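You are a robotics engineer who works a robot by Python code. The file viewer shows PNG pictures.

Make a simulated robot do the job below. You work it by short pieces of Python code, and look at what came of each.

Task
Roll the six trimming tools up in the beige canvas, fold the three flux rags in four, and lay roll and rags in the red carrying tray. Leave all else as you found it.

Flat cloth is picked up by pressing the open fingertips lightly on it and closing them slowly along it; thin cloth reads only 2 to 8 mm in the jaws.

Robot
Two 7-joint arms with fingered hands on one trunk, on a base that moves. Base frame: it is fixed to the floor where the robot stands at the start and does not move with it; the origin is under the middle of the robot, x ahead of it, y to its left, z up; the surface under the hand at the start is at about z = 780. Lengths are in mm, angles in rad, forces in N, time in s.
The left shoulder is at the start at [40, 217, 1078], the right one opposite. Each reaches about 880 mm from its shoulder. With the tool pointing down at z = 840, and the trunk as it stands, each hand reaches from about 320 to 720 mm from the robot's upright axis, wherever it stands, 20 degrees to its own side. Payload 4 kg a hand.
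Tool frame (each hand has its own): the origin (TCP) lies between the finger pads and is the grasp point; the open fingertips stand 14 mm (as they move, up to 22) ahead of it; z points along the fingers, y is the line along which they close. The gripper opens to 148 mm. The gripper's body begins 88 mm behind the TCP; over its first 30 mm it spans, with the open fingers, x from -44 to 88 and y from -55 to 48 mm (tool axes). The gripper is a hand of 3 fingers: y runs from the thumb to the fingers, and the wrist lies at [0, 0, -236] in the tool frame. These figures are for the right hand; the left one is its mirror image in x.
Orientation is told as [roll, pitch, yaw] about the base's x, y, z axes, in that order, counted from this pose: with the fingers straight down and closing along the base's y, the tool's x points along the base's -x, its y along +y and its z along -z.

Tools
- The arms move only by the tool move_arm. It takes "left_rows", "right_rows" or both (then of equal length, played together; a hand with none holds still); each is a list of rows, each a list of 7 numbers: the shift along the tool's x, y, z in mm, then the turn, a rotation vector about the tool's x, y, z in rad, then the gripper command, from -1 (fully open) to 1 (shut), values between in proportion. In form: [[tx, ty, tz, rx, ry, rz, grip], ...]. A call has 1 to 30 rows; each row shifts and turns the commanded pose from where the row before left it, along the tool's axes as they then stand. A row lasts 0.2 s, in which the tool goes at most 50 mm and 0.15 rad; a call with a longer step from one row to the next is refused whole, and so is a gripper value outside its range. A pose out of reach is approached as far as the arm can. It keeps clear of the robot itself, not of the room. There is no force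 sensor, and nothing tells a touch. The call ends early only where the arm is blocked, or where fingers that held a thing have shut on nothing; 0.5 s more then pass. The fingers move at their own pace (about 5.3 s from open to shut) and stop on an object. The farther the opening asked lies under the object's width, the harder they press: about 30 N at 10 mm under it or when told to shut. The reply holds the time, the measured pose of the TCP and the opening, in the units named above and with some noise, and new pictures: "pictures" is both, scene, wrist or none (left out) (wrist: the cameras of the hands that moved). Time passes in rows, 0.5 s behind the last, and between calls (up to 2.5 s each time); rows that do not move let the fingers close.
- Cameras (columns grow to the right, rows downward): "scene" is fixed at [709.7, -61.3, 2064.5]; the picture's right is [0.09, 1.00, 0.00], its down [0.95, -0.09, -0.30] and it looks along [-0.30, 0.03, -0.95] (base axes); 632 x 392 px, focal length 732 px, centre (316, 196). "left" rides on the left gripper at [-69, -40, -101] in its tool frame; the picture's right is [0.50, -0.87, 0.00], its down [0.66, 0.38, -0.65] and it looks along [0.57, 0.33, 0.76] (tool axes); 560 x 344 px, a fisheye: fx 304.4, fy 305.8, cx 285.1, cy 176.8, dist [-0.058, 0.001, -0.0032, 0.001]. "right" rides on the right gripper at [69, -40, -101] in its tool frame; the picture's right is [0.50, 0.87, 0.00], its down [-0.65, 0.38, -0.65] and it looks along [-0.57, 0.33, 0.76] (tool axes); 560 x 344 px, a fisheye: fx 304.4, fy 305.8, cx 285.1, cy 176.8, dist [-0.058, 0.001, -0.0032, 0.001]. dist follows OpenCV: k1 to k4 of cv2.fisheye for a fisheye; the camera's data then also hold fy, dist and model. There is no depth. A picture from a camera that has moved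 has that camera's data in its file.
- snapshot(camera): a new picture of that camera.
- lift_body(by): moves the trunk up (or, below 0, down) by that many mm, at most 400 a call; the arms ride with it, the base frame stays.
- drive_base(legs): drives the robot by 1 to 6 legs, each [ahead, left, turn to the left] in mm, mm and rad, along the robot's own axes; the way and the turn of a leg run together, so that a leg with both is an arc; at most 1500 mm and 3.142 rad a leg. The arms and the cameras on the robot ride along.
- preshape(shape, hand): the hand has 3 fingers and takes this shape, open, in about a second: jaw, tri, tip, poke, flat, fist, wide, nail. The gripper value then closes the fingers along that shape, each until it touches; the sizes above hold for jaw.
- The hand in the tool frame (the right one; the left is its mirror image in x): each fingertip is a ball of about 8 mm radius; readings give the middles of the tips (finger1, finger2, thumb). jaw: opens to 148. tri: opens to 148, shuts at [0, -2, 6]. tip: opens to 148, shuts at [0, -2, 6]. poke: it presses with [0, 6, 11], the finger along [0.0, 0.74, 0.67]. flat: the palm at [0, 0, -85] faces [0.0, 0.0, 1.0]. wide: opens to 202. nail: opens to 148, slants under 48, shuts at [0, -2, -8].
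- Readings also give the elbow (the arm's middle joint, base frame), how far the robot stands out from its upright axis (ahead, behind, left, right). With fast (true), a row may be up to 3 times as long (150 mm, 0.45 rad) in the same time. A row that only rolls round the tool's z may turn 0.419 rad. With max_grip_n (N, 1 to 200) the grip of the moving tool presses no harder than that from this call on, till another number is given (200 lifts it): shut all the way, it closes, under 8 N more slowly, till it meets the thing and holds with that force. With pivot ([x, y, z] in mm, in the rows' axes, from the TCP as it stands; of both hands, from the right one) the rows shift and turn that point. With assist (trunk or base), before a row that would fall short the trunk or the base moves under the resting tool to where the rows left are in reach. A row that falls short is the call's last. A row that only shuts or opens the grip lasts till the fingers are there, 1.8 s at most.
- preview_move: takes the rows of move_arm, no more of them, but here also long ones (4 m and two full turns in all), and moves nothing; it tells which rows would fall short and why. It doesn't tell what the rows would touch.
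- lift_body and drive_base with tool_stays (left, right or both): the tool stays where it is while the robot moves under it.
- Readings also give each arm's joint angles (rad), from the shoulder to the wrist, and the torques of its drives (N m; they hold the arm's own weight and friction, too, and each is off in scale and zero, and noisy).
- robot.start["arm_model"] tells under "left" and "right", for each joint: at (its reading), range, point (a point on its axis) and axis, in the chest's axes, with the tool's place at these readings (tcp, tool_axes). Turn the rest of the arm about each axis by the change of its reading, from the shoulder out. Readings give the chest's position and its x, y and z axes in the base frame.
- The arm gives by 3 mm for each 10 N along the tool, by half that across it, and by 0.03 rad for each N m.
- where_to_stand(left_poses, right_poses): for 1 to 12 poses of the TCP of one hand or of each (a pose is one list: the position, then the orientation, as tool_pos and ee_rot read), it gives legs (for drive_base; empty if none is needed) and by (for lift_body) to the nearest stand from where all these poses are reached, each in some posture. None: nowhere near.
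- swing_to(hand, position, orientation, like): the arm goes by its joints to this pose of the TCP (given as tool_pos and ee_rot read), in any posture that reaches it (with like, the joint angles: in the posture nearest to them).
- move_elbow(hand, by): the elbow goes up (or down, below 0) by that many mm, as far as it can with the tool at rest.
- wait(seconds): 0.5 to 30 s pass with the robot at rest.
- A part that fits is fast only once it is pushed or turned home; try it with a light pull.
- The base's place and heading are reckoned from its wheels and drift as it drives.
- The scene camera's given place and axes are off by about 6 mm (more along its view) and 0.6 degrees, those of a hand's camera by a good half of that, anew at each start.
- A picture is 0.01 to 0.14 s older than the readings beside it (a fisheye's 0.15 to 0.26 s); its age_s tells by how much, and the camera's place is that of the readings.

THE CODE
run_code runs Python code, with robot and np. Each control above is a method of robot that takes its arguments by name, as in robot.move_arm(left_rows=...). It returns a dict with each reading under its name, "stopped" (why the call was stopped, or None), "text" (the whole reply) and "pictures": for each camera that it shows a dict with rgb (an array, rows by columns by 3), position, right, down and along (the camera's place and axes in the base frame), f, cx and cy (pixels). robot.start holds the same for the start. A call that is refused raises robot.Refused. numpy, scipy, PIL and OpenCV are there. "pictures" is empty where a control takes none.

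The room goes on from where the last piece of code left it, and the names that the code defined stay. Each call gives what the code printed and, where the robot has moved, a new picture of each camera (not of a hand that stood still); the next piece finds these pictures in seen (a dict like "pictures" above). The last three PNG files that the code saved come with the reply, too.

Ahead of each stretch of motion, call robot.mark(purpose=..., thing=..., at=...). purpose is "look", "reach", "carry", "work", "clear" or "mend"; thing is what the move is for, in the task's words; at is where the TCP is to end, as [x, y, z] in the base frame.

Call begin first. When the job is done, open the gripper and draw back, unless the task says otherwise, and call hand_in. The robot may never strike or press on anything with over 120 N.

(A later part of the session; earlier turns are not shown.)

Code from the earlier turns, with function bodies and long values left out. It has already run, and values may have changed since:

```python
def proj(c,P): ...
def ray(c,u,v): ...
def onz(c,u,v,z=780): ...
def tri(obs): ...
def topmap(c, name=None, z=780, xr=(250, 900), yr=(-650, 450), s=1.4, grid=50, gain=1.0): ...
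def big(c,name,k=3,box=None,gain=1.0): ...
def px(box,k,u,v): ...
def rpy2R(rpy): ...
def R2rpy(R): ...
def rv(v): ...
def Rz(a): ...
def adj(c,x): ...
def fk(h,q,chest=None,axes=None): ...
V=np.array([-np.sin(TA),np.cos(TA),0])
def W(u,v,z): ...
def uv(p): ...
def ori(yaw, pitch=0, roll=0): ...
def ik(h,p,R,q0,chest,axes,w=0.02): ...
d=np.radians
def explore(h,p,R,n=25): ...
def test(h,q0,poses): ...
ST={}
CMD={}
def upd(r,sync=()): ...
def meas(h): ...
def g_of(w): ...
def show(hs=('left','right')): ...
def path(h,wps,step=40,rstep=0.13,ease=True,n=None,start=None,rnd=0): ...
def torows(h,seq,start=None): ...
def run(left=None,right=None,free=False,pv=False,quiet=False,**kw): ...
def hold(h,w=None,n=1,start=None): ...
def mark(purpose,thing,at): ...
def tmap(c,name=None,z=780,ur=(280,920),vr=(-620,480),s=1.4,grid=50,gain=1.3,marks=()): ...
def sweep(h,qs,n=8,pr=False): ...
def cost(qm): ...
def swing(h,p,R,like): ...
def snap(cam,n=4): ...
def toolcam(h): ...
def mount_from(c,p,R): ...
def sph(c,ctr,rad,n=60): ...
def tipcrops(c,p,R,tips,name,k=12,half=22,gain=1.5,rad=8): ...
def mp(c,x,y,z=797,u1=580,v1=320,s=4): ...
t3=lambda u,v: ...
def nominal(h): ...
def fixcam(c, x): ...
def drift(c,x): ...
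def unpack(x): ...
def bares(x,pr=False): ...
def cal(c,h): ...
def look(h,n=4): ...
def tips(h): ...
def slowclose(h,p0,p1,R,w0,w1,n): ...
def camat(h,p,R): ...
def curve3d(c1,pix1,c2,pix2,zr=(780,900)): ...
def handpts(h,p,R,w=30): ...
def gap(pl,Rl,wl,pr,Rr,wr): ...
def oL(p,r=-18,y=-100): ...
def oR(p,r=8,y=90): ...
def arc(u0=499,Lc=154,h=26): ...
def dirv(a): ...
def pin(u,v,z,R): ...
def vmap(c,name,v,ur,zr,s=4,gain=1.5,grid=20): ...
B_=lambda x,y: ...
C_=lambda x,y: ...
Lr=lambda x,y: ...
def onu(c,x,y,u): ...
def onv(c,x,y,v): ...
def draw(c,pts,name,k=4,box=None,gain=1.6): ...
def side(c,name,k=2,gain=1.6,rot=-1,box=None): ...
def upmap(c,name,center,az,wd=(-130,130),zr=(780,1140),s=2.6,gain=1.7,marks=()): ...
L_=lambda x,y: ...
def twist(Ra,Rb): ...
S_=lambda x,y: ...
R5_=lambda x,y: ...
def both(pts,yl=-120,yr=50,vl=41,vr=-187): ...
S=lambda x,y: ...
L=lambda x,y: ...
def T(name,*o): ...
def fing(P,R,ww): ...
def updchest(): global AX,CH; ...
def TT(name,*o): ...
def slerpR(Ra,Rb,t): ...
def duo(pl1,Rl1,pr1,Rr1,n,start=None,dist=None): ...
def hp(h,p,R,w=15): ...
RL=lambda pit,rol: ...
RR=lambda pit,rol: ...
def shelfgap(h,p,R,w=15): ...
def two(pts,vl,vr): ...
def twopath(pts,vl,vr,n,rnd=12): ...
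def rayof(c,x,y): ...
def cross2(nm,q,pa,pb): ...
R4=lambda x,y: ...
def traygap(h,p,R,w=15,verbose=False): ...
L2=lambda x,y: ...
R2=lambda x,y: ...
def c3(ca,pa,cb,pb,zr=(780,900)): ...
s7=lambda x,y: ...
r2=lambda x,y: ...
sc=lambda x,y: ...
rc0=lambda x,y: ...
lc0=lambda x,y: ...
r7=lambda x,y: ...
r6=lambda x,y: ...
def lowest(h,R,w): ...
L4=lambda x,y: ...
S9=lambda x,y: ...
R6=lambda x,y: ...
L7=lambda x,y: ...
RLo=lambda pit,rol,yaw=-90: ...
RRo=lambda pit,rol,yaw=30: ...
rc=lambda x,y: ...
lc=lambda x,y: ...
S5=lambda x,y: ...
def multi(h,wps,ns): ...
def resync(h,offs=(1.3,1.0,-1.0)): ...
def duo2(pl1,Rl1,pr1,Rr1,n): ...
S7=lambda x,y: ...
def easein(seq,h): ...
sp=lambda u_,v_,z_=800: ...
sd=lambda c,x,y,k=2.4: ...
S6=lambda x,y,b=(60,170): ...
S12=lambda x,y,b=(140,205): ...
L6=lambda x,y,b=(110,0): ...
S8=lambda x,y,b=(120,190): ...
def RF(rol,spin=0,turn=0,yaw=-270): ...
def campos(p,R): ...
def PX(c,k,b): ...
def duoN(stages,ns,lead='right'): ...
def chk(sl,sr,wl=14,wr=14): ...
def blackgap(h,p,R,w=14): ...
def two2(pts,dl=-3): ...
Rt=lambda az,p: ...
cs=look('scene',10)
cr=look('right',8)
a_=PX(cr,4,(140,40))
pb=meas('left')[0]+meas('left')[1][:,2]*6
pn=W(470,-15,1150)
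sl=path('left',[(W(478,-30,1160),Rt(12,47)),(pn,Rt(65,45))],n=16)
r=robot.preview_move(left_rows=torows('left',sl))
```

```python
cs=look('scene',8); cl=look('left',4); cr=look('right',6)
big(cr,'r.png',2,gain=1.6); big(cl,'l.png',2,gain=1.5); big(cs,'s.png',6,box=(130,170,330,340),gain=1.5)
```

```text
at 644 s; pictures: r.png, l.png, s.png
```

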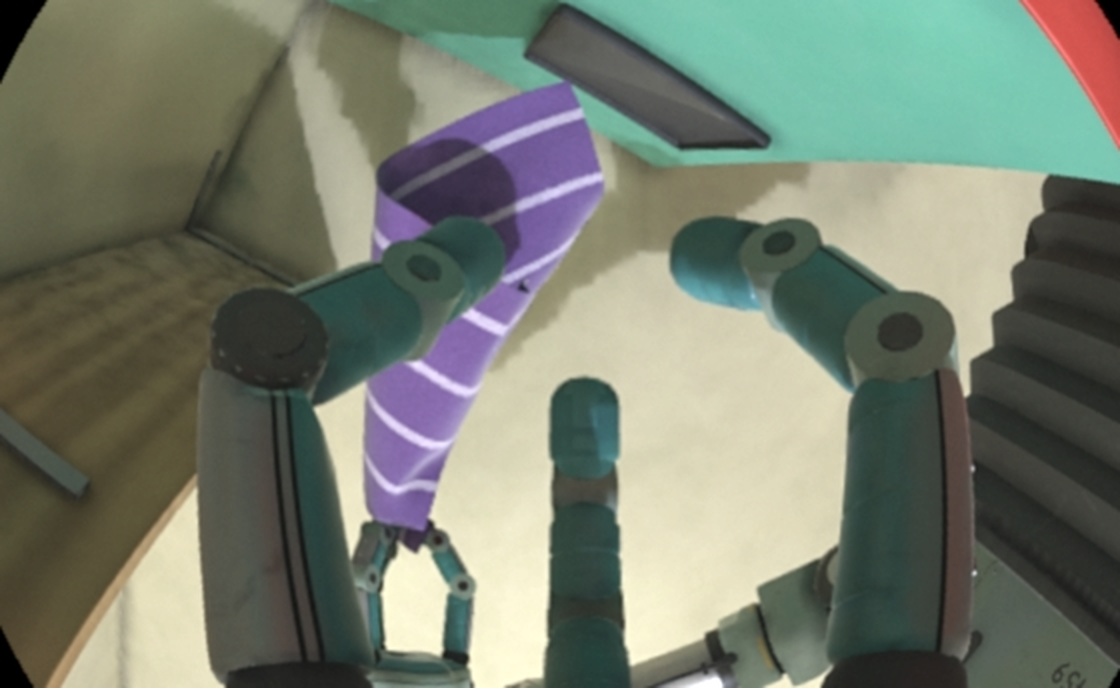

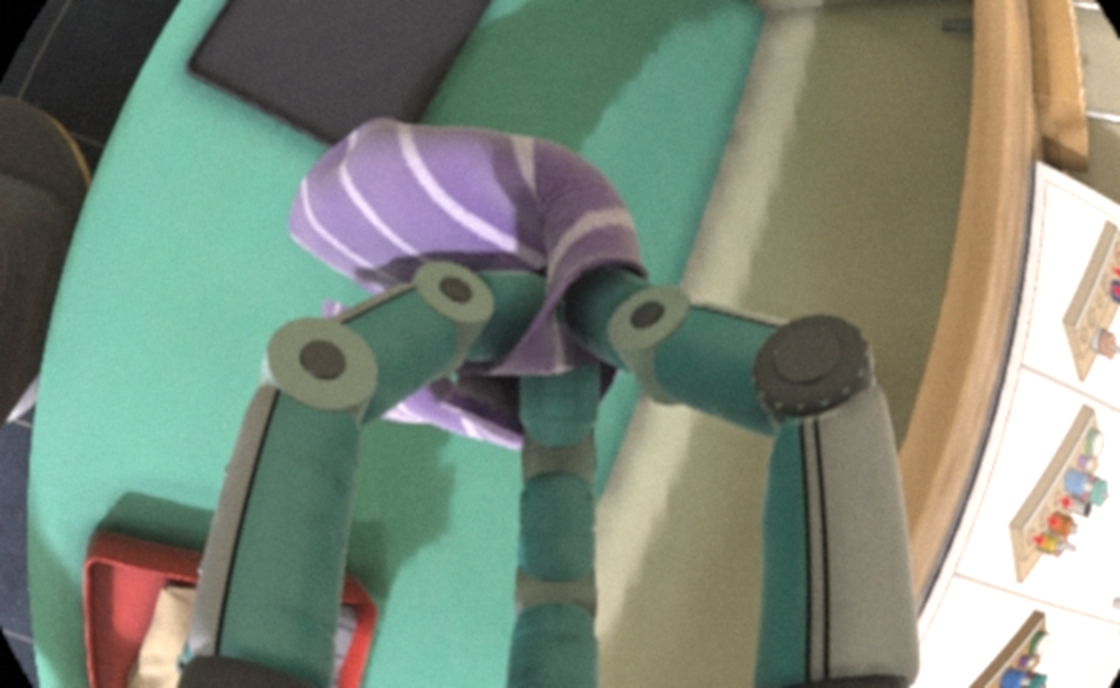

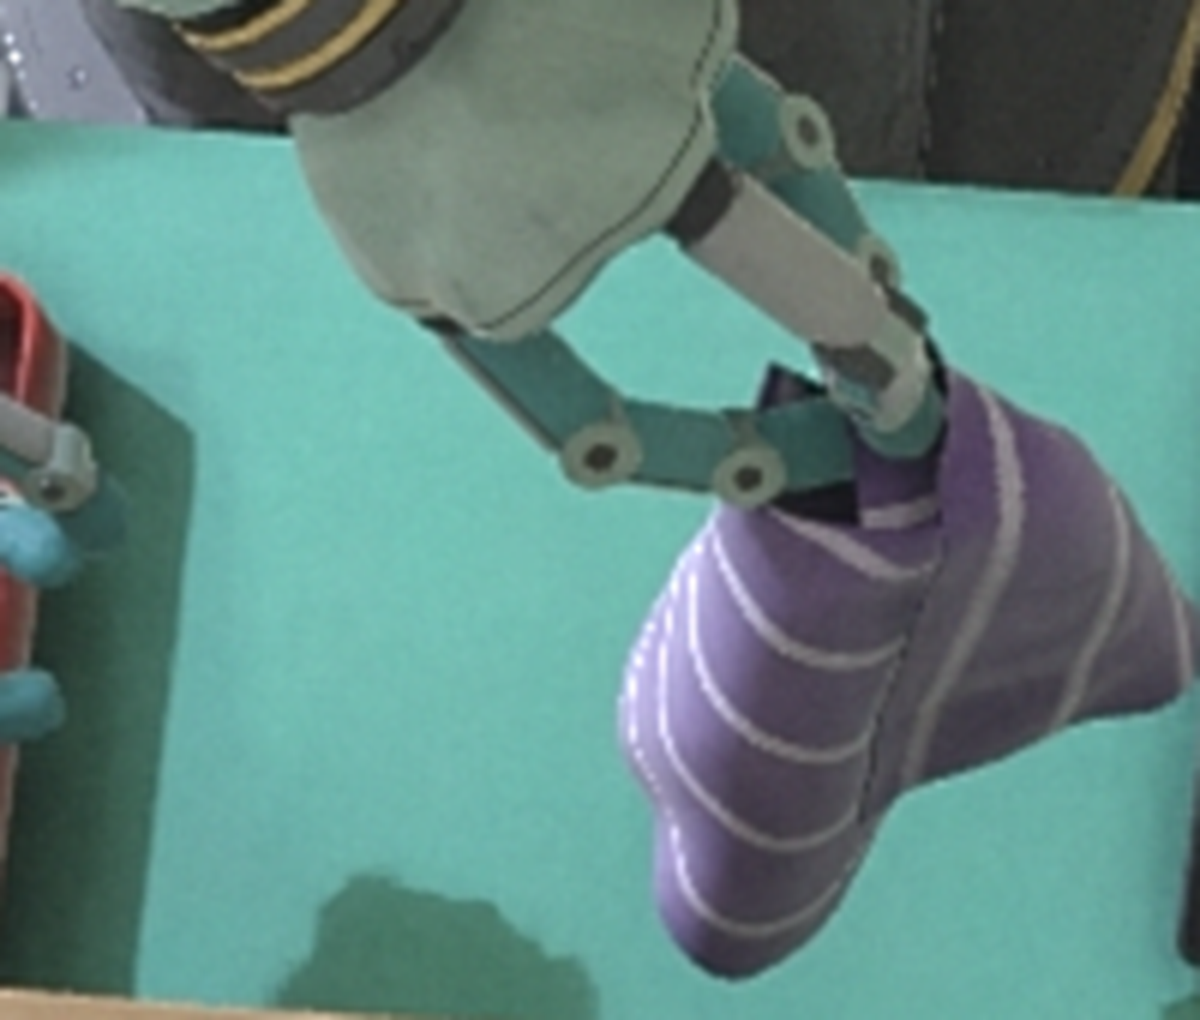

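```python
cs=look('scene',8); cl=look('left',8); cr=look('right',10)
big(cr,'r.png',5,box=(160,30,330,290),gain=1.6); big(cl,'l.png',5,box=(120,50,350,240),gain=1.5)
```

```text
at 644 s; pictures: r.png, l.png
```

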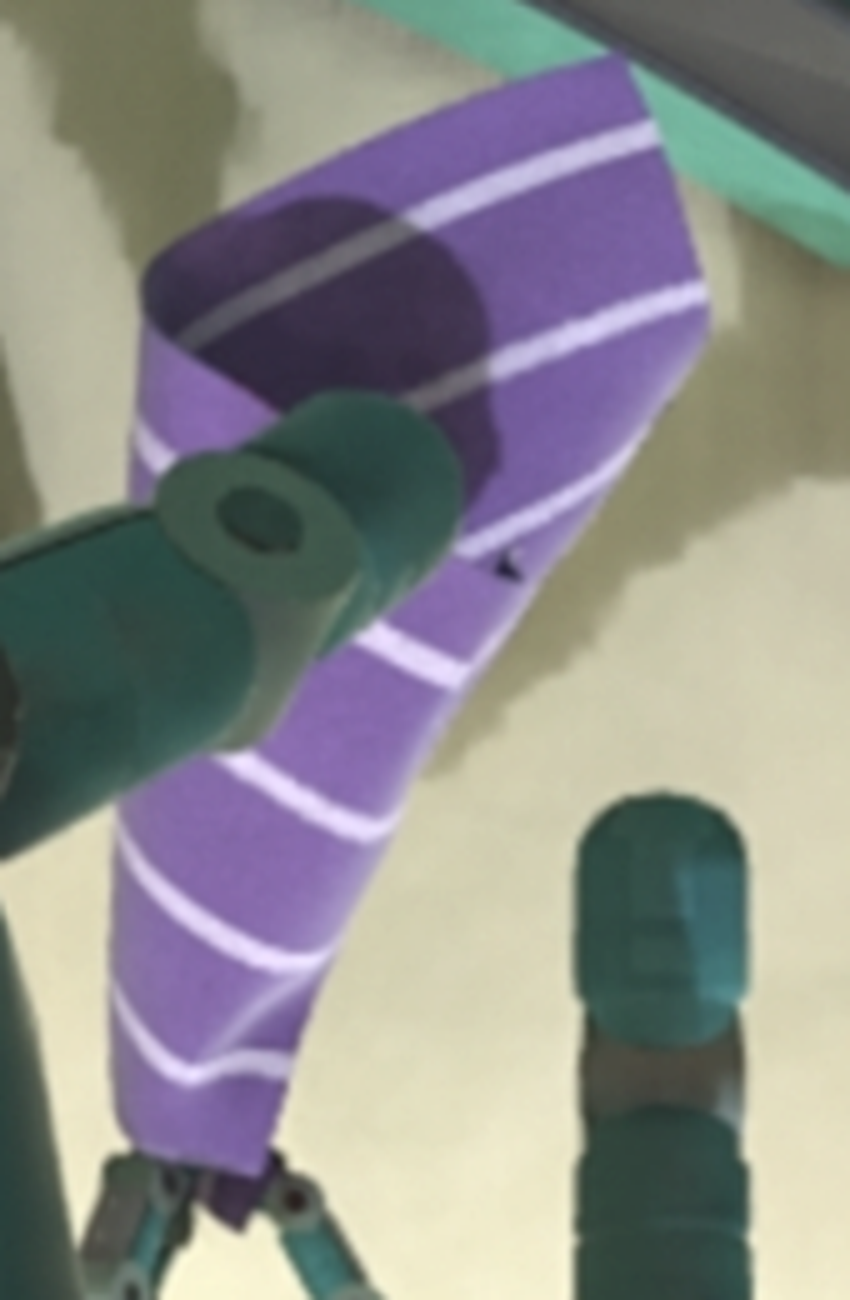

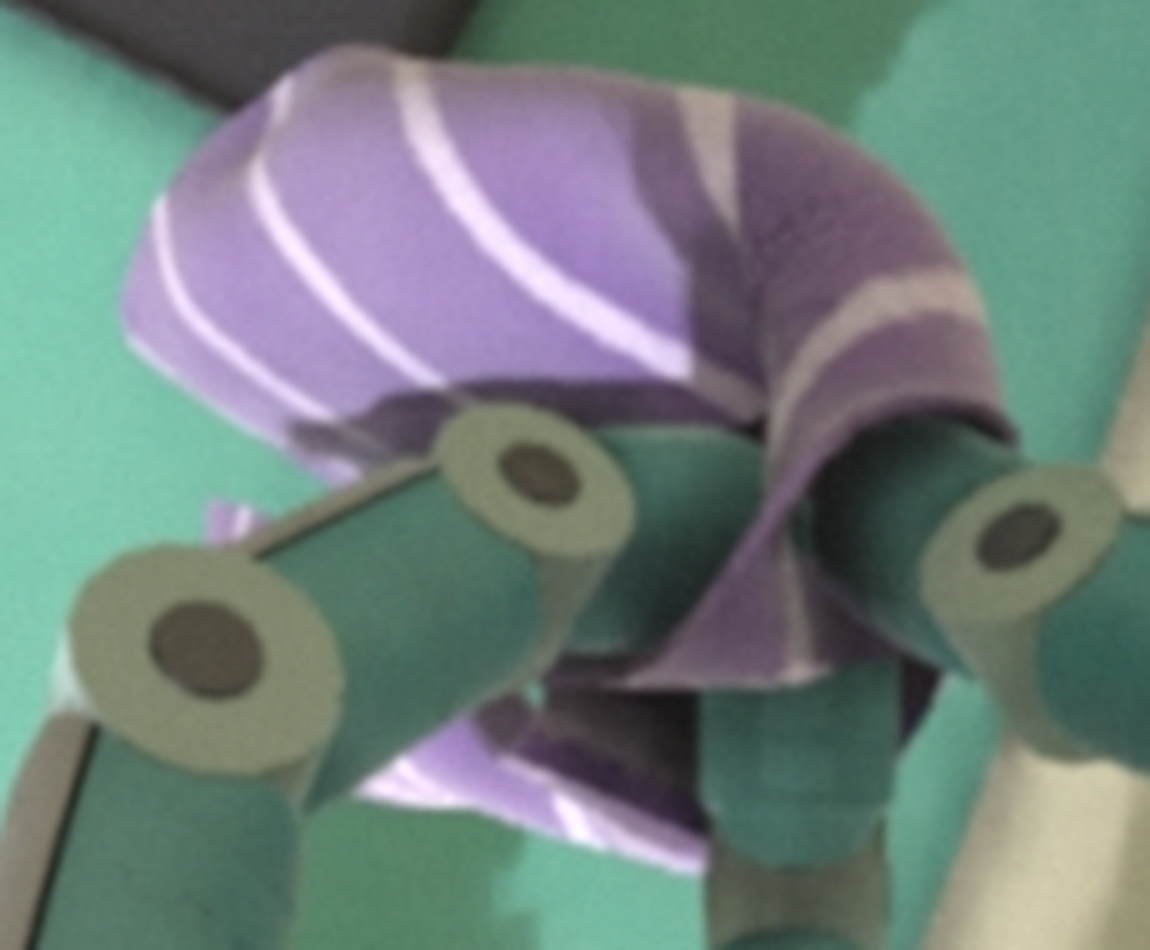

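```python
a_=PX(cr,5,(160,30)); c_=PX(cl,5,(120,50)); b_=PX(cs,6,(130,170))
TT('l-corner vs bottom',a_(625,55),c_(210,505))
TT('l-corner vs H',a_(525,583),c_(210,505))
TT('hem top',a_(262,1175),b_(773,365))
TT('far bend',a_(145,300),b_(735,978))
pb=meas('left')[0]+meas('left')[1][:,2]*6; print(uv(pb).round(0))
for nm,q in [('H',(525,583)),('edge',(455,555)),('stripe',(465,680))]:
    c,x,y=a_(*q); dd=ray(c,x,y)
    for v_ in (-90,-75,-60,-45,-30):
        t=(v_-uv(c['position'])[1])/(dd@V); P=c['position']+dd*t
        print(nm,uv(P).round(0),round(np.linalg.norm(P-pb)),'scene',((proj(cs,P)-[130,170]+0.5)*6).round(0),'left',((proj(cl,P)-[120,50]+0.5)*5).round(0))
```

```text
l-corner vs bottom [507.3 -32.8 858.2] [0.1 0.1]
l-corner vs H [471.7 -29.1 971.1] [2.5 2.5]
hem top [ 459.7  -29.6 1132.2] [0.6 0.6]
far bend [571.6 -39.6 952.7] [0.3 0.3]
[ 473.   -9. 1145.]
H [479. -90. 963.] 199 scene [572. 593.] left [126. 801.]
H [477. -75. 965.] 192 scene [631. 586.] left [138. 730.]
H [474. -60. 967.] 185 scene [690. 580.] left [152. 656.]
H [472. -45. 969.] 180 scene [749. 573.] left [167. 580.]
H [469. -30. 970.] 176 scene [808. 567.] left [185. 502.]
edge [493. -90. 965.] 199 scene [565. 644.] left [187. 820.]
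edge [491. -75. 967.] 191 scene [624. 640.] left [203. 751.]
edge [489. -60. 968.] 185 scene [683. 637.] left [221. 679.]
edge [488. -45. 970.] 179 scene [742. 633.] left [241. 606.]
edge [486. -30. 972.] 175 scene [802. 629.] left [262. 531.]
stripe [480. -90. 984.] 180 scene [562. 580.] left [154. 837.]
stripe [478. -75. 987.] 171 scene [622. 572.] left [168. 763.]
stripe [476. -60. 990.] 163 scene [682. 565.] left [185. 686.]
stripe [473. -45. 993.] 157 scene [742. 558.] left [204. 606.]
stripe [471. -30. 996.] 151 scene [802. 550.] left [225. 523.]
at 644 s; pictures: none, as the robot has not moved
```

```python
Pb=W(488,-52,980)
for turn in (-55,-70,-80):
    Rq=Rz(d(turn))@RR(0,68); pq=Pb-6*Rq[:,2]; pre=pq-60*Rq[:,2]
    test('right',ST['right_joint angles'],[(f'mid {turn}',W(440,-170,985),Rz(d(turn/2))@RR(0,66)),('pre',pre,Rq),('pq',pq,Rq)])
    print(gap(*CMD['left'],15,pre,Rq,44)[0])
    s=path('right',[(W(435,-160,990),Rz(d(turn/2))@RR(0,66)),(pre,Rq,44),(pq,Rq)],n=16,rnd=0.7)
    r=robot.preview_move(right_rows=torows('right',s)); print(r['text'][:200])
```

```text
mid -55                [ 1.13  0.6  -1.    2.36 -2.56  1.22  1.82] err 0.0 0.0 elbow [ 330. -612.  958.] wrist [ 341. -361. 1081.]
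pre                    [ 2.03  0.13 -1.79  2.29 -2.85  1.49  2.99] err 11.2 0.146 elbow [ 368. -447. 1237.] wrist [ 275. -204. 1134.]
pq                     [ 1.97  0.07 -1.86  2.09 -2.85  1.33  2.99] err 10.4 0.147 elbow [ 378. -424. 1215.] wrist [ 322. -171. 1111.]
83.6
right hand would fall short: row 9, 10, 11, 12, 13, 14, 15 (row 9: joint 5 at its end (1 is at the shoulder); short by 11.0 mm and 0.07 rad; another posture of the arm reaches the last pose; with assi
mid -70                [ 1.11  0.53 -1.    2.44 -2.8   1.43  1.92] err 0.0 0.001 elbow [ 338. -592.  949.] wrist [ 317. -346. 1081.]
pre                    [ 2.07 -0.1  -1.75  2.18 -2.85  1.9   2.99] err 11.6 0.152 elbow [ 356. -360. 1247.] wrist [ 239. -133. 1133.]
pq                     [ 2.   -0.11 -1.84  2.   -2.85  1.71  2.99] err 11.0 0.154 elbow [ 368. -359. 1223.] wrist [ 293. -114. 1111.]
76.6
right hand would fall short: row 7, 8, 9, 10, 11, 12, 13, 14, 15, 16 (row 7: joint 5 at its end (1 is at the shoulder); short by 6.0 mm and 0.035 rad; another posture of the arm reaches the last pose;
mid -80                [ 1.3   0.58 -1.21  2.45 -2.85  1.38  2.17] err 3.1 0.037 elbow [ 350. -603. 1004.] wrist [ 310. -340. 1087.]
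pre                    [ 2.1  -0.25 -1.75  2.05 -2.85  2.1   2.99] err 10.4 0.136 elbow [ 340. -307. 1247.] wrist [ 224.  -84. 1126.]
pq                     [ 2.02 -0.23 -1.84  1.9  -2.85  1.92  2.99] err 10.2 0.141 elbow [ 356. -315. 1223.] wrist [ 280.  -74. 1104.]
73.7
right hand would fall short: row 7, 8, 9, 10, 11, 12, 13, 14, 15, 16 (row 7: joint 5 at its end (1 is at the shoulder); short by 15.0 mm and 0.105 rad; another posture of the arm reaches the last pose
at 644 s; pictures: scene
```

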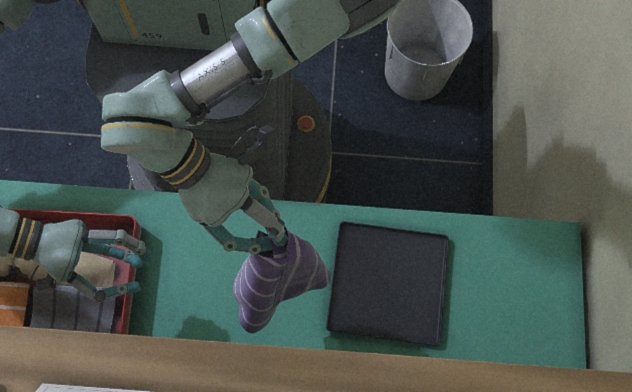

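```python
for yaw in (90,30,150):
  for turn,rol in [(-25,68),(-35,68),(-45,62),(-45,72)]:
    Rq=Rz(d(turn))@ori(d(yaw),0,d(rol)); pq=W(505,-75,975); pre=pq-45*Rq[:,2]
    s=path('right',[(pre,Rq,44),(pq,Rq)],n=14)
    r=robot.preview_move(right_rows=torows('right',s)); print(yaw,turn,rol,r['text'][:70].replace('\n',' '))
def Rg(yaw,az,tilt): return rv((Rz(d(az))@(-V))*d(tilt))@ori(d(yaw))
print(np.abs(Rg(-205,65,45)-Rt(65,45)).max())
for yaw,az,t in [(-160,75,40),(-160,85,35),(-150,80,40),(-160,90,45),(-140,85,45)]:
    for p in (W(470,-15,1150),W(470,30,1140)):
        test('left',ST['left_joint angles'],[(f'{yaw} {az} {t} {uv(p)[1]:.0f}',p,Rg(yaw,az,t))])
```

```text
90 -25 68 every row is in reach right fingertips at the last pose, as now bent (
90 -35 68 every row is in reach right fingertips at the last pose, as now bent (
90 -45 62 every row is in reach right fingertips at the last pose, as now bent (
90 -45 72 every row is in reach right fingertips at the last pose, as now bent (
30 -25 68 every row is in reach right fingertips at the last pose, as now bent (
30 -35 68 every row is in reach right fingertips at the last pose, as now bent (
30 -45 62 every row is in reach right fingertips at the last pose, as now bent (
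30 -45 72 every row is in reach right fingertips at the last pose, as now bent (
150 -25 68 every row is in reach right fingertips at the last pose, as now bent (
150 -35 68 every row is in reach right fingertips at the last pose, as now bent (
150 -45 62 every row is in reach right fingertips at the last pose, as now bent (
150 -45 72 every row is in reach right fingertips at the last pose, as now bent (
3.3306690738754696e-16
-160 75 40 -15         [ 2.67  0.08 -2.45  1.6   2.81 -1.96  0.26] err 0.0 0.0 elbow [ 224.   16. 1393.] wrist [ 431. -161. 1331.]
-160 75 40 30          [ 2.67  0.19 -2.46  1.68  2.71 -1.94  0.26] err 0.0 0.0 elbow [ 223.   57. 1390.] wrist [ 431. -116. 1321.]
-160 85 35 -15         [ 2.6   0.16 -2.35  1.55  2.85 -2.09  0.31] err 6.3 0.069 elbow [ 243.   44. 1379.] wrist [ 444. -146. 1337.]
-160 85 35 30          [ 2.61  0.21 -2.44  1.56  2.85 -2.08  0.23] err 0.4 0.005 elbow [ 240.   65. 1378.] wrist [ 457. -104. 1333.]
-150 80 40 -15         [ 2.63  0.09 -2.4   1.56  2.85 -2.08  0.49] err 1.2 0.014 elbow [ 238.   21. 1384.] wrist [ 441. -163. 1329.]
-150 80 40 30          [ 2.68  0.13 -2.53  1.63  2.77 -1.93  0.35] err 0.0 0.0 elbow [ 224.   38. 1392.] wrist [ 444. -119. 1321.]
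-160 90 45 -15         [ 2.62  0.02 -2.47  1.55  2.85 -2.09  0.27] err 9.1 0.1 elbow [ 241.   -3. 1382.] wrist [ 449. -176. 1308.]
-160 90 45 30          [ 2.62  0.08 -2.55  1.56  2.85 -2.08  0.21] err 2.4 0.026 elbow [ 243.   18. 1381.] wrist [ 464. -135. 1304.]
-140 85 45 -15         [ 2.63  0.02 -2.46  1.55  2.85 -2.09  0.64] err 4.5 0.049 elbow [ 239.   -4. 1384.] wrist [ 445. -178. 1312.]
-140 85 45 30          [ 2.64  0.07 -2.56  1.59  2.82 -2.02  0.55] err 0.0 0.0 elbow [ 235.   17. 1386.] wrist [ 456. -136. 1307.]
at 644 s; pictures: scene
```

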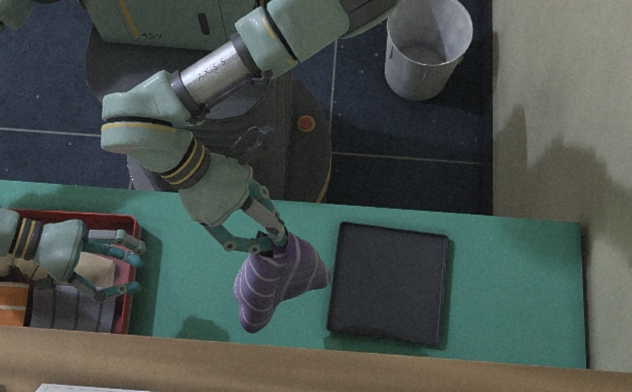

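```python
pn=W(482,-8,1150); Rn=Rg(-163,78,42)
sl=path('left',[(pn,Rn)],n=9)
sr=path('right',[(W(445,-150,990),Rz(d(-28))@RR(0,68),42)],n=9)
chk(sl,sr,15,42)
mark('reach','purple flux rag',W(500,-60,975))
run(left=sl,right=sr)
print(ST['left_fingertips'])
```

```text
dist [289, 279, 268, 258, 248, 238, 228, 219, 215]
gap 124.0 shelf 76 134 tray 374 87 low 1128 916
left 9 max step 1.7 0.086
right 9 max step 12.8 0.052
every row is in reach

left uvz [ 483.4   -5.3 1148.2] meas-cmd [ 1.4  2.7 -1.8] drot [-0.004  0.002 -0.005] w 14.9 q [ 2.58  0.15 -2.33  1.57  2.81 -2.17  0.35] elbow [ 250.   37. 1376.]
right uvz [ 446.8 -148.9  988.5] meas-cmd [ 1.8  1.1 -1.5] drot [ 0.006 -0.     0.004] w 39.8 q [ 1.36  0.61 -1.31  2.35 -2.67  1.    2.16] elbow [ 350. -615. 1018.]
t 646.1 stopped None chest [   4. -213. 1077.]
[[-5.5, 3.2, 1.8], [8.6, 2.7, 2.7], [0.0, -11.2, 2.7]]
at 646 s; pictures: scene, right, left
```

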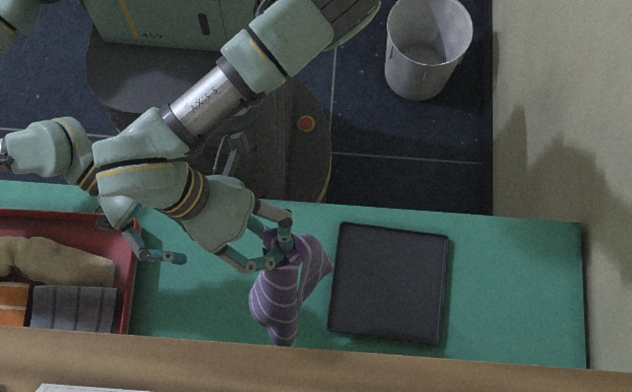

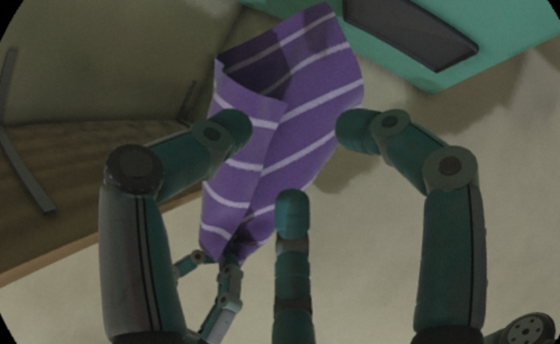

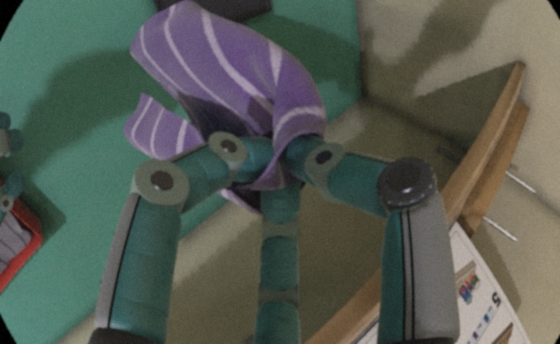

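```python
cs=look('scene',8); cl=look('left',6); cr=look('right',8)
big(cr,'r.png',3.4,box=(130,20,430,330),gain=1.5); big(cl,'l.png',2,gain=1.5); big(cs,'s.png',6,box=(150,180,350,350),gain=1.5)
```

```text
at 649 s; pictures: r.png, l.png, s.png
```

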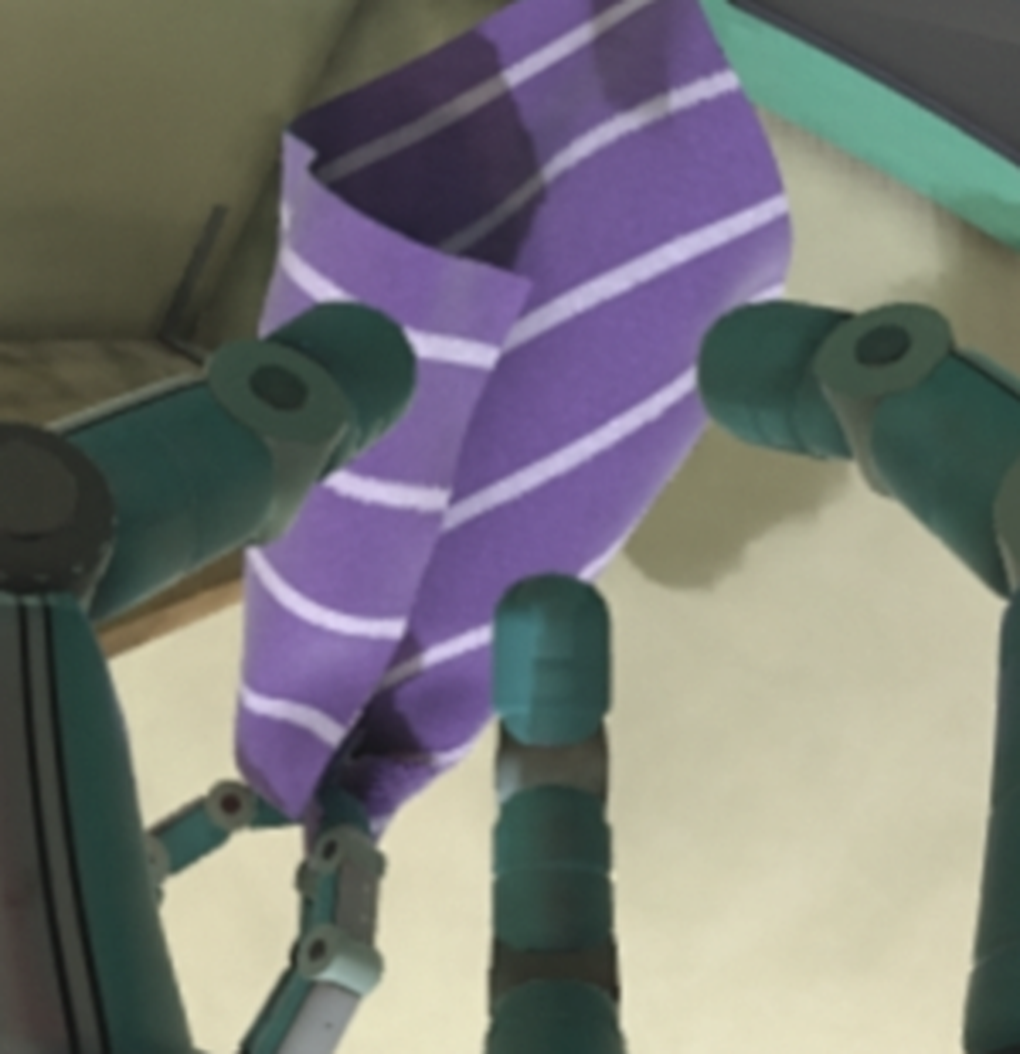

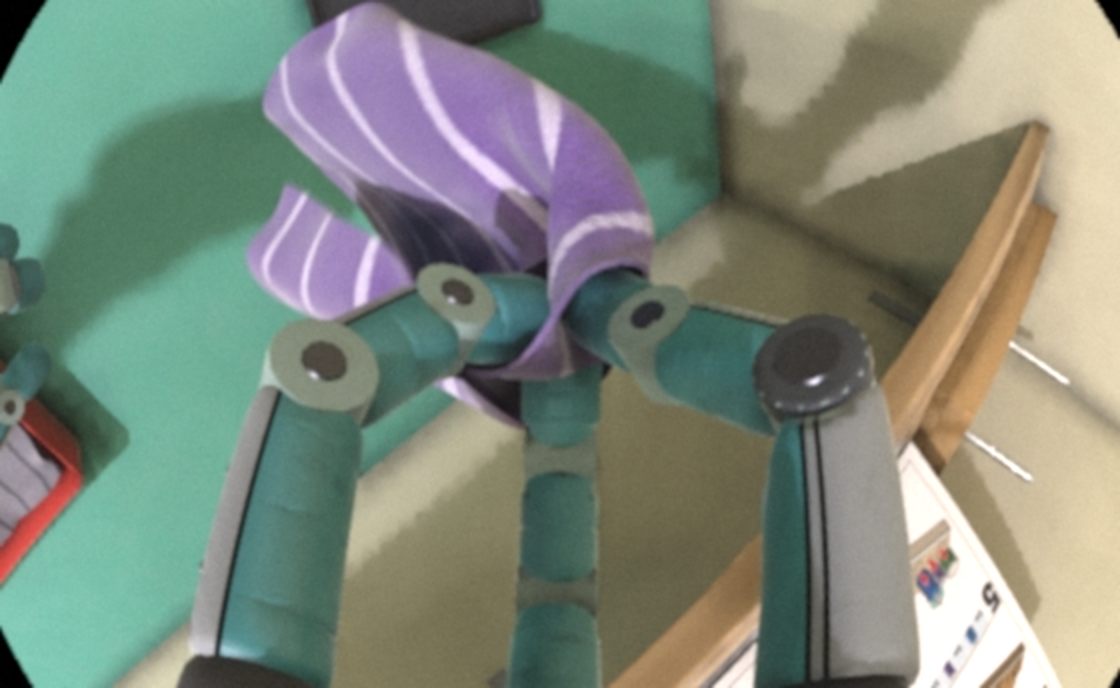

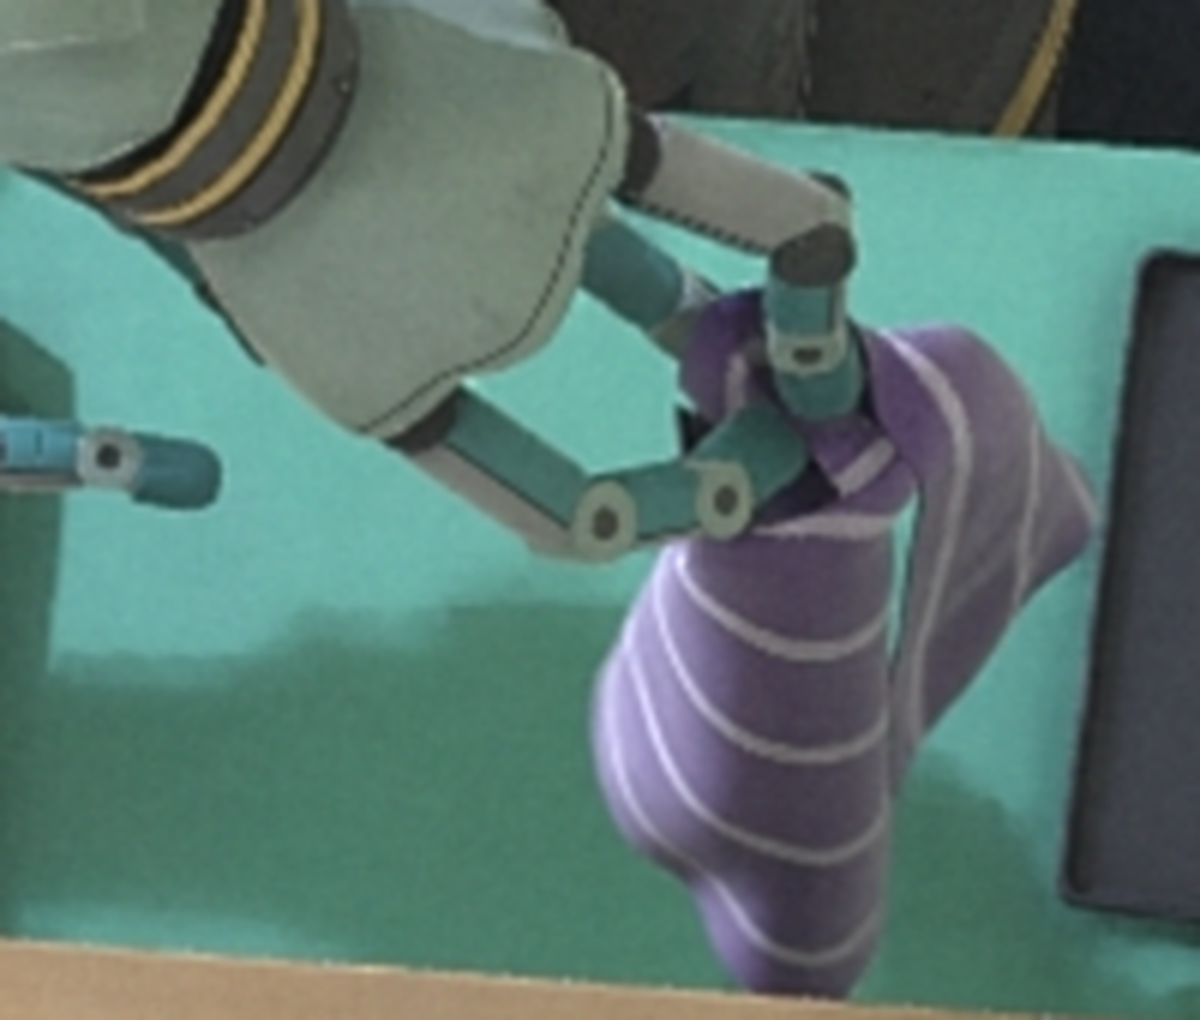

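```python
a_=PX(cr,3.4,(130,20)); b_=PX(cs,6,(150,180))
H=TT('H',a_(530,280),lc(288,185))
TT('stripe1 hem',a_(497,358),lc(306,195))
TT('stripe2 hem',a_(447,502),lc(332,214))
TT('stripe3 hem',a_(405,630),lc(377,238))
TT('bottom edge',a_(440,250),lc(272,215))
TT('bottom edge2',a_(345,205),lc(250,255))
TT('bottom edge3',a_(312,170),b_(597,745))
TT('bottom edge3 l',a_(312,170),lc(252,272))
TT('flap near edge',a_(788,205),lc(268,100))
TT('flap near edge s',a_(788,205),b_(1092,520))
print(uv(cr['position']).round(0),uv(cl['position']).round(0))
big(cl,'l.png',7,box=(110,60,260,180),gain=1.4)
```

```text
H [497.5 -15.2 971. ] [0.1 0.1]
stripe1 hem [496.5 -13.2 993.4] [0.4 0.4]
stripe2 hem [ 490.4  -14.1 1033.5] [0.4 0.4]
stripe3 hem [ 485.5  -12.1 1072.4] [0.8 0.8]
bottom edge [511.8 -29.9 971.8] [6.2 6.2]
bottom edge2 [527.2 -50.2 969.4] [10.3 10.3]
bottom edge3 [539.7 -51.  970.2] [8.9 8.9]
bottom edge3 l [537.6 -53.9 964.9] [10.3 10.3]
flap near edge [4.589e+02 7.000e-01 9.224e+02] [10. 10.]
flap near edge s [452.9  73.4 909.1] [1.4 1.4]
[ 430. -275.  962.] [ 390.  -50. 1226.]
at 649 s; pictures: l.png
```

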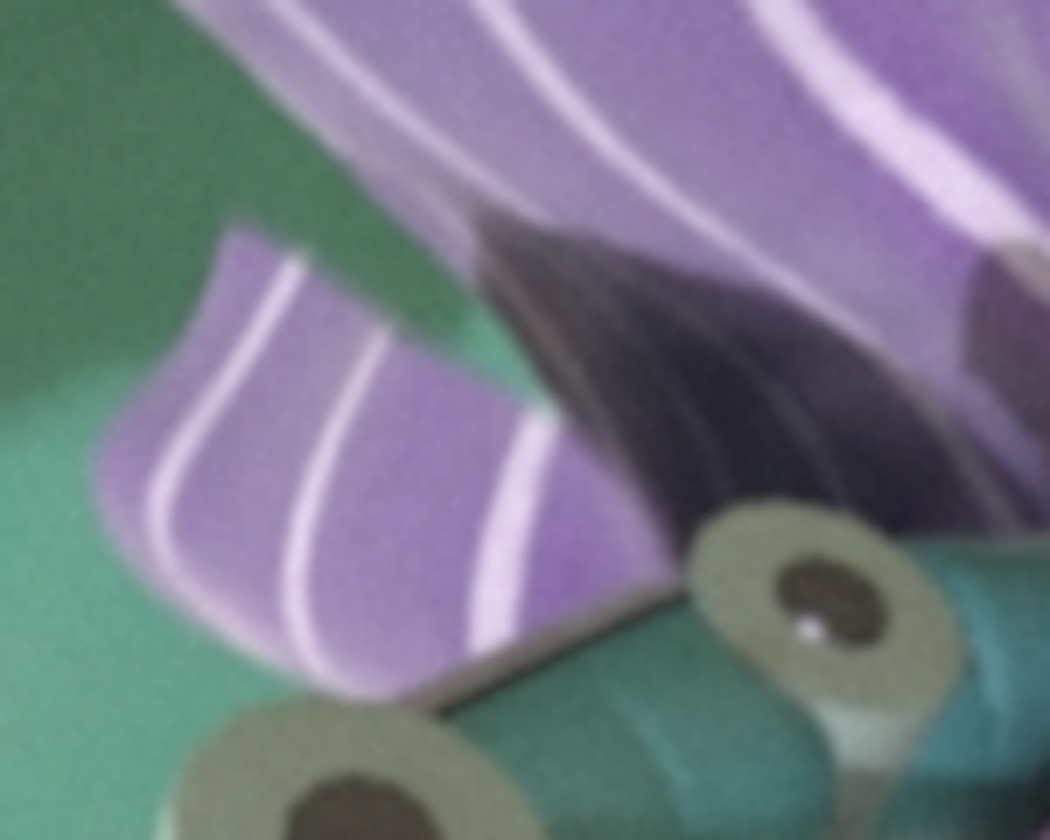

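```python
pn=W(478,-12,1150); Rn=Rg(-250,72,42)
sl=path('left',[(pn,Rn)],n=12)
sr=path('right',[(W(450,-185,975),Rz(d(-20))@RR(0,68),42)],n=12)
chk(sl,sr,15,42)
mark('work','purple flux rag',pn)
run(left=sl,right=sr)
print(ST['left_fingertips'])
```

```text
dist [216, 219, 222, 224, 227, 230, 233, 235, 238, 241, 244, 245]
gap 127.2 shelf 77 198 tray 363 108 low 1126 931
left 12 max step 0.5 0.136
right 12 max step 3.5 0.013
every row is in reach

left uvz [ 479.7   -9.4 1148.4] meas-cmd [ 1.7  2.6 -1.6] drot [-0.004  0.003 -0.003] w 14.9 q [ 2.49  0.26 -2.1   1.64  2.8  -2.38 -0.88] elbow [ 270.   72. 1355.]
right uvz [ 451.9 -183.3  972.9] meas-cmd [ 1.9  1.7 -2.1] drot [ 0.005 -0.002 -0.002] w 39.8 q [ 1.39  0.76 -1.39  2.27 -2.29  0.66  1.91] elbow [ 320. -661. 1031.]
t 652.9 stopped None chest [   4. -214. 1077.]
[[-7.0, 2.1, 1.9], [8.0, 4.8, 3.0], [0.0, -11.2, 2.7]]
at 653 s; pictures: scene, right, left
```

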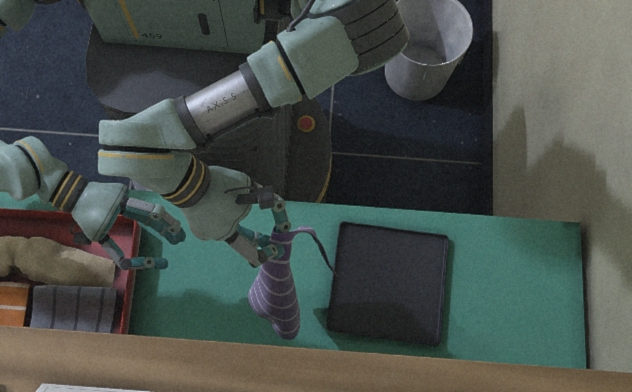

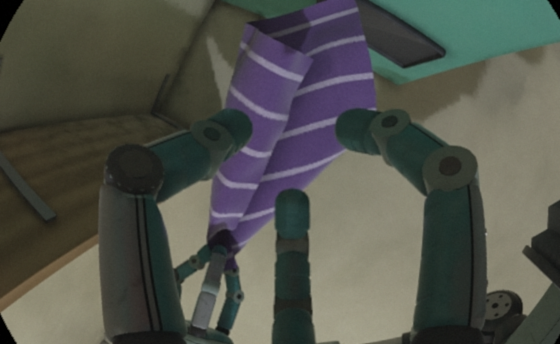

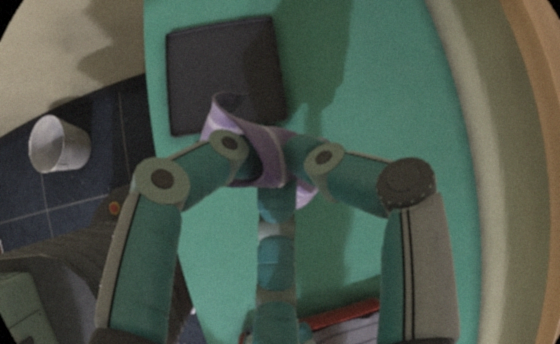

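```python
cs=look('scene',8); cl=look('left',6); cr=look('right',8)
big(cr,'r.png',3.4,box=(130,20,430,330),gain=1.5); big(cl,'l.png',2,gain=1.5); big(cs,'s.png',6,box=(150,180,350,350),gain=1.5)
```

```text
at 658 s; pictures: r.png, l.png, s.png
```

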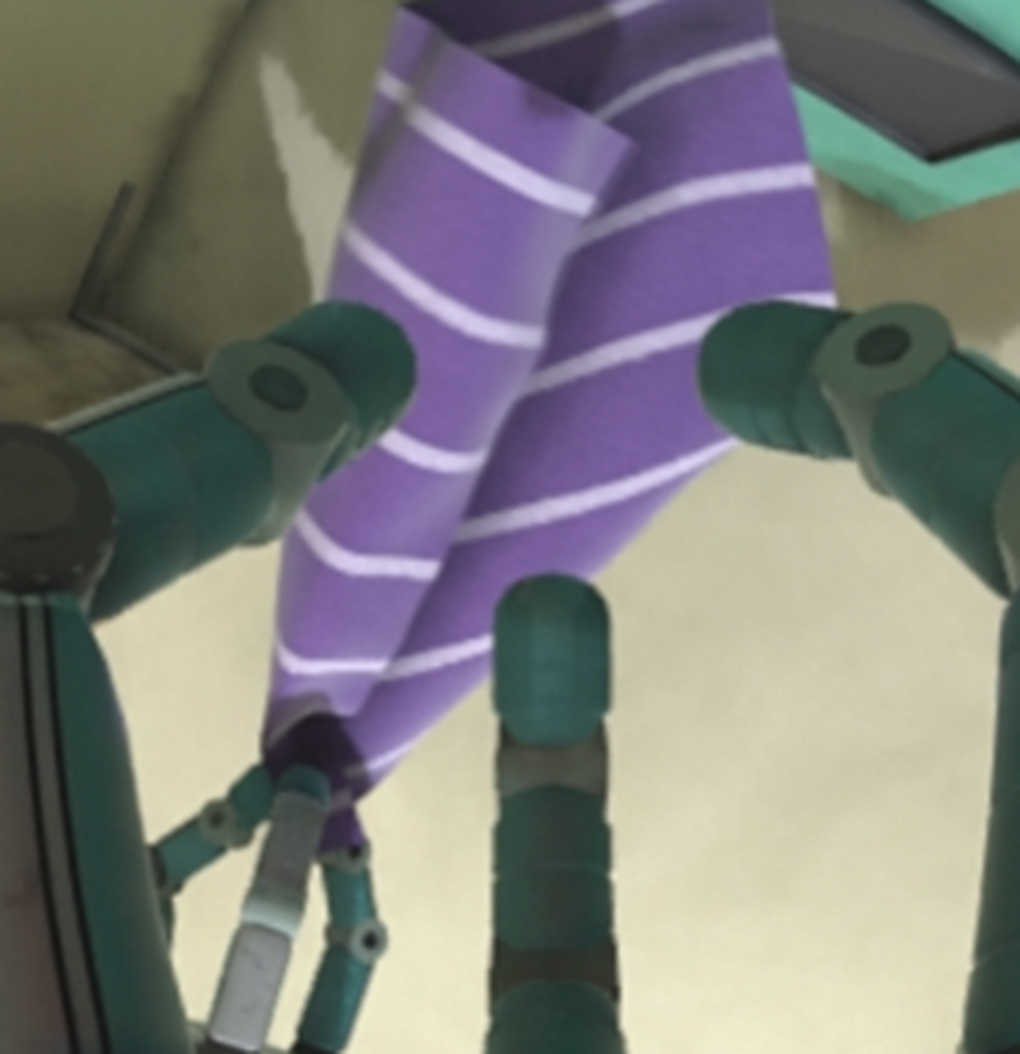

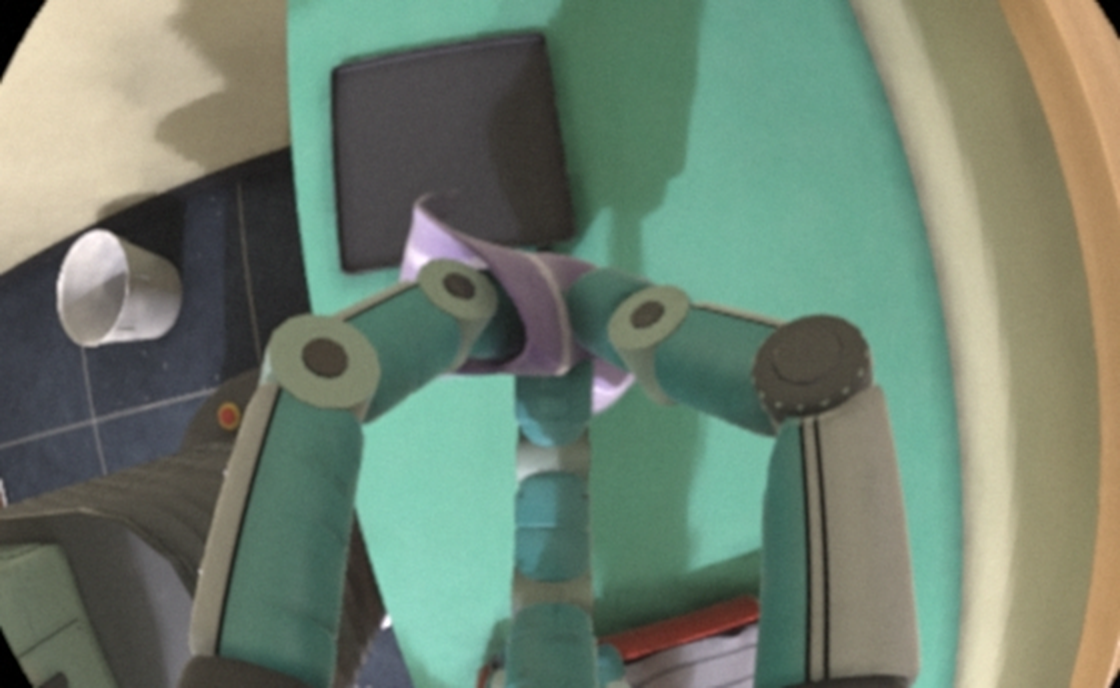

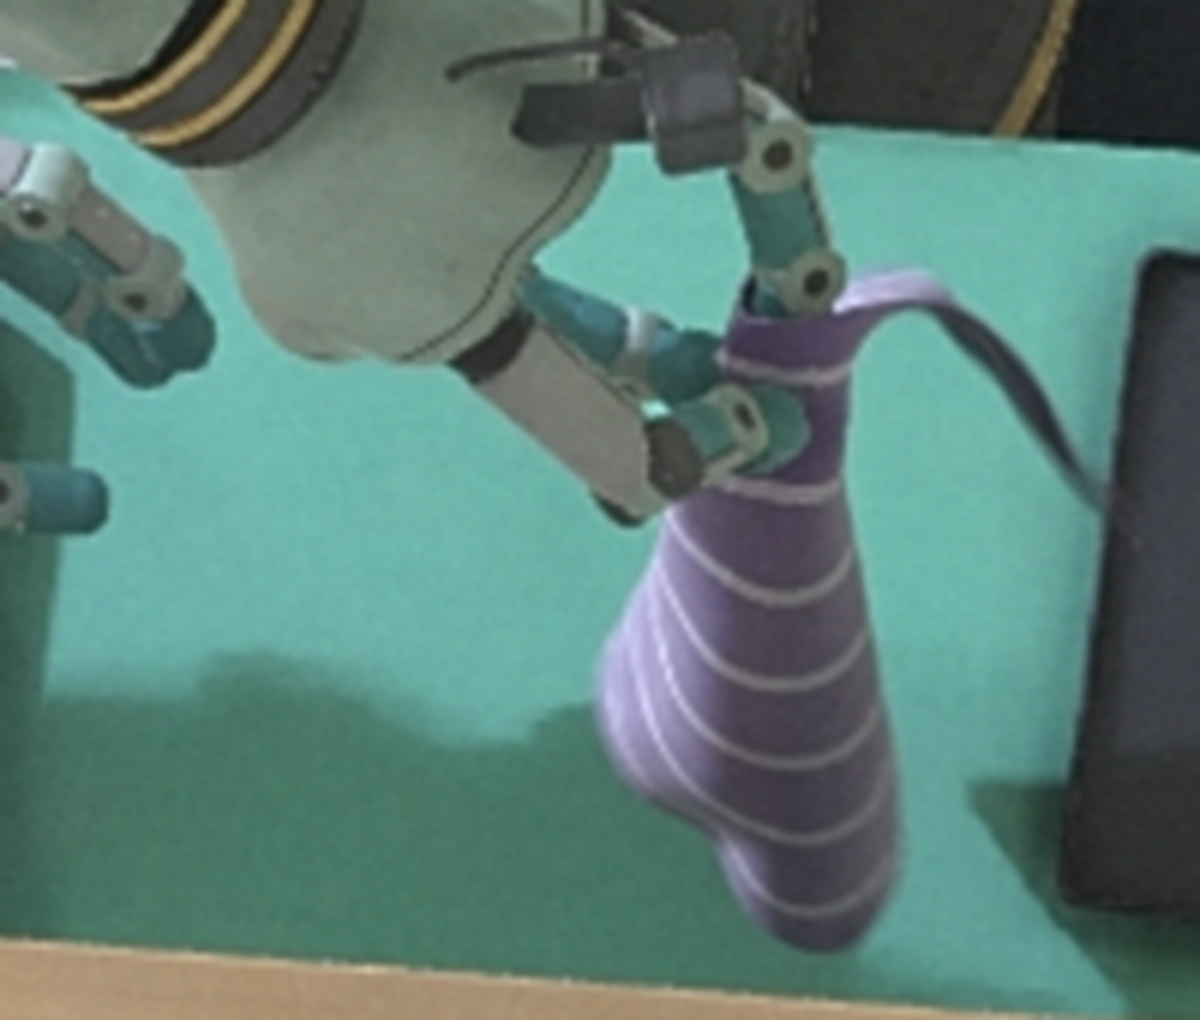

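```python
R0_=CMD['left'][1]
for ang in (-105,-118,-128):
    wp=[(W(478-38*t,-12-58*t,1150),Rz(d(ang*t))@R0_) for t in (0.25,0.5,0.75,1.0)]
    test('left',ST['left_joint angles'],[(f'{ang} {i}',*w) for i,w in enumerate(wp)][1:])
    s=path('left',wp,n=18)
    r=robot.preview_move(left_rows=torows('left',s)); print(r['text'][:160].replace('\n',' '))
```

```text
-105 1                 [ 2.24  0.58 -1.48  2.09  2.47 -2.39 -1.38] err 0.0 0.0 elbow [ 290.  181. 1279.] wrist [ 310.  -94. 1325.]
-105 2                 [ 1.98  0.69 -1.1   2.19  2.41 -2.35 -1.82] err 0.0 0.0 elbow [ 308.  217. 1210.] wrist [ 293.  -37. 1325.]
-105 3                 [ 1.7   0.69 -0.72  2.15  2.46 -2.33 -2.32] err 0.0 0.0 elbow [ 328.  223. 1139.] wrist [ 308.   16. 1325.]
every row is in reach left fingertips at the last pose, as now bent (base frame): [[432.0, -136.0, 1151.0], [421.0, -135.0, 1141.0], [424.0, -148.0, 1152.0]]
-118 1                 [ 2.18  0.62 -1.39  2.12  2.44 -2.38 -1.49] err 0.0 0.0 elbow [ 294.  195. 1261.] wrist [ 305.  -77. 1325.]
-118 2                 [ 1.87  0.71 -0.94  2.18  2.4  -2.33 -2.04] err 0.0 0.0 elbow [ 314.  227. 1179.] wrist [ 298.  -11. 1325.]
-118 3                 [ 1.59  0.67 -0.57  2.08  2.53 -2.35 -2.57] err 0.0 0.0 elbow [ 336.  219. 1108.] wrist [ 330.   43. 1325.]
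every row is in reach left fingertips at the last pose, as now bent (base frame): [[432.0, -138.0, 1151.0], [422.0, -134.0, 1141.0], [421.0, -148.0, 1152.0]]
-128 1                 [ 2.13  0.65 -1.32  2.14  2.42 -2.37 -1.59] err 0.0 0.0 elbow [ 296.  205. 1246.] wrist [ 303.  -63. 1325.]
-128 2                 [ 1.78  0.72 -0.83  2.16  2.42 -2.33 -2.2 ] err 0.0 0.0 elbow [ 318.  231. 1156.] wrist [ 305.    9. 1325.]
-128 3                 [ 1.53  0.64 -0.49  2.01  2.61 -2.38 -2.75] err 0.0 0.0 elbow [ 341.  213. 1091.] wrist [ 352.   61. 1325.]
every row is in reach left fingertips at the last pose, as now bent (base frame): [[432.0, -139.0, 1151.0], [422.0, -133.0, 1141.0], [419.0, -147.0, 1152.0]]
at 658 s; pictures: scene
```

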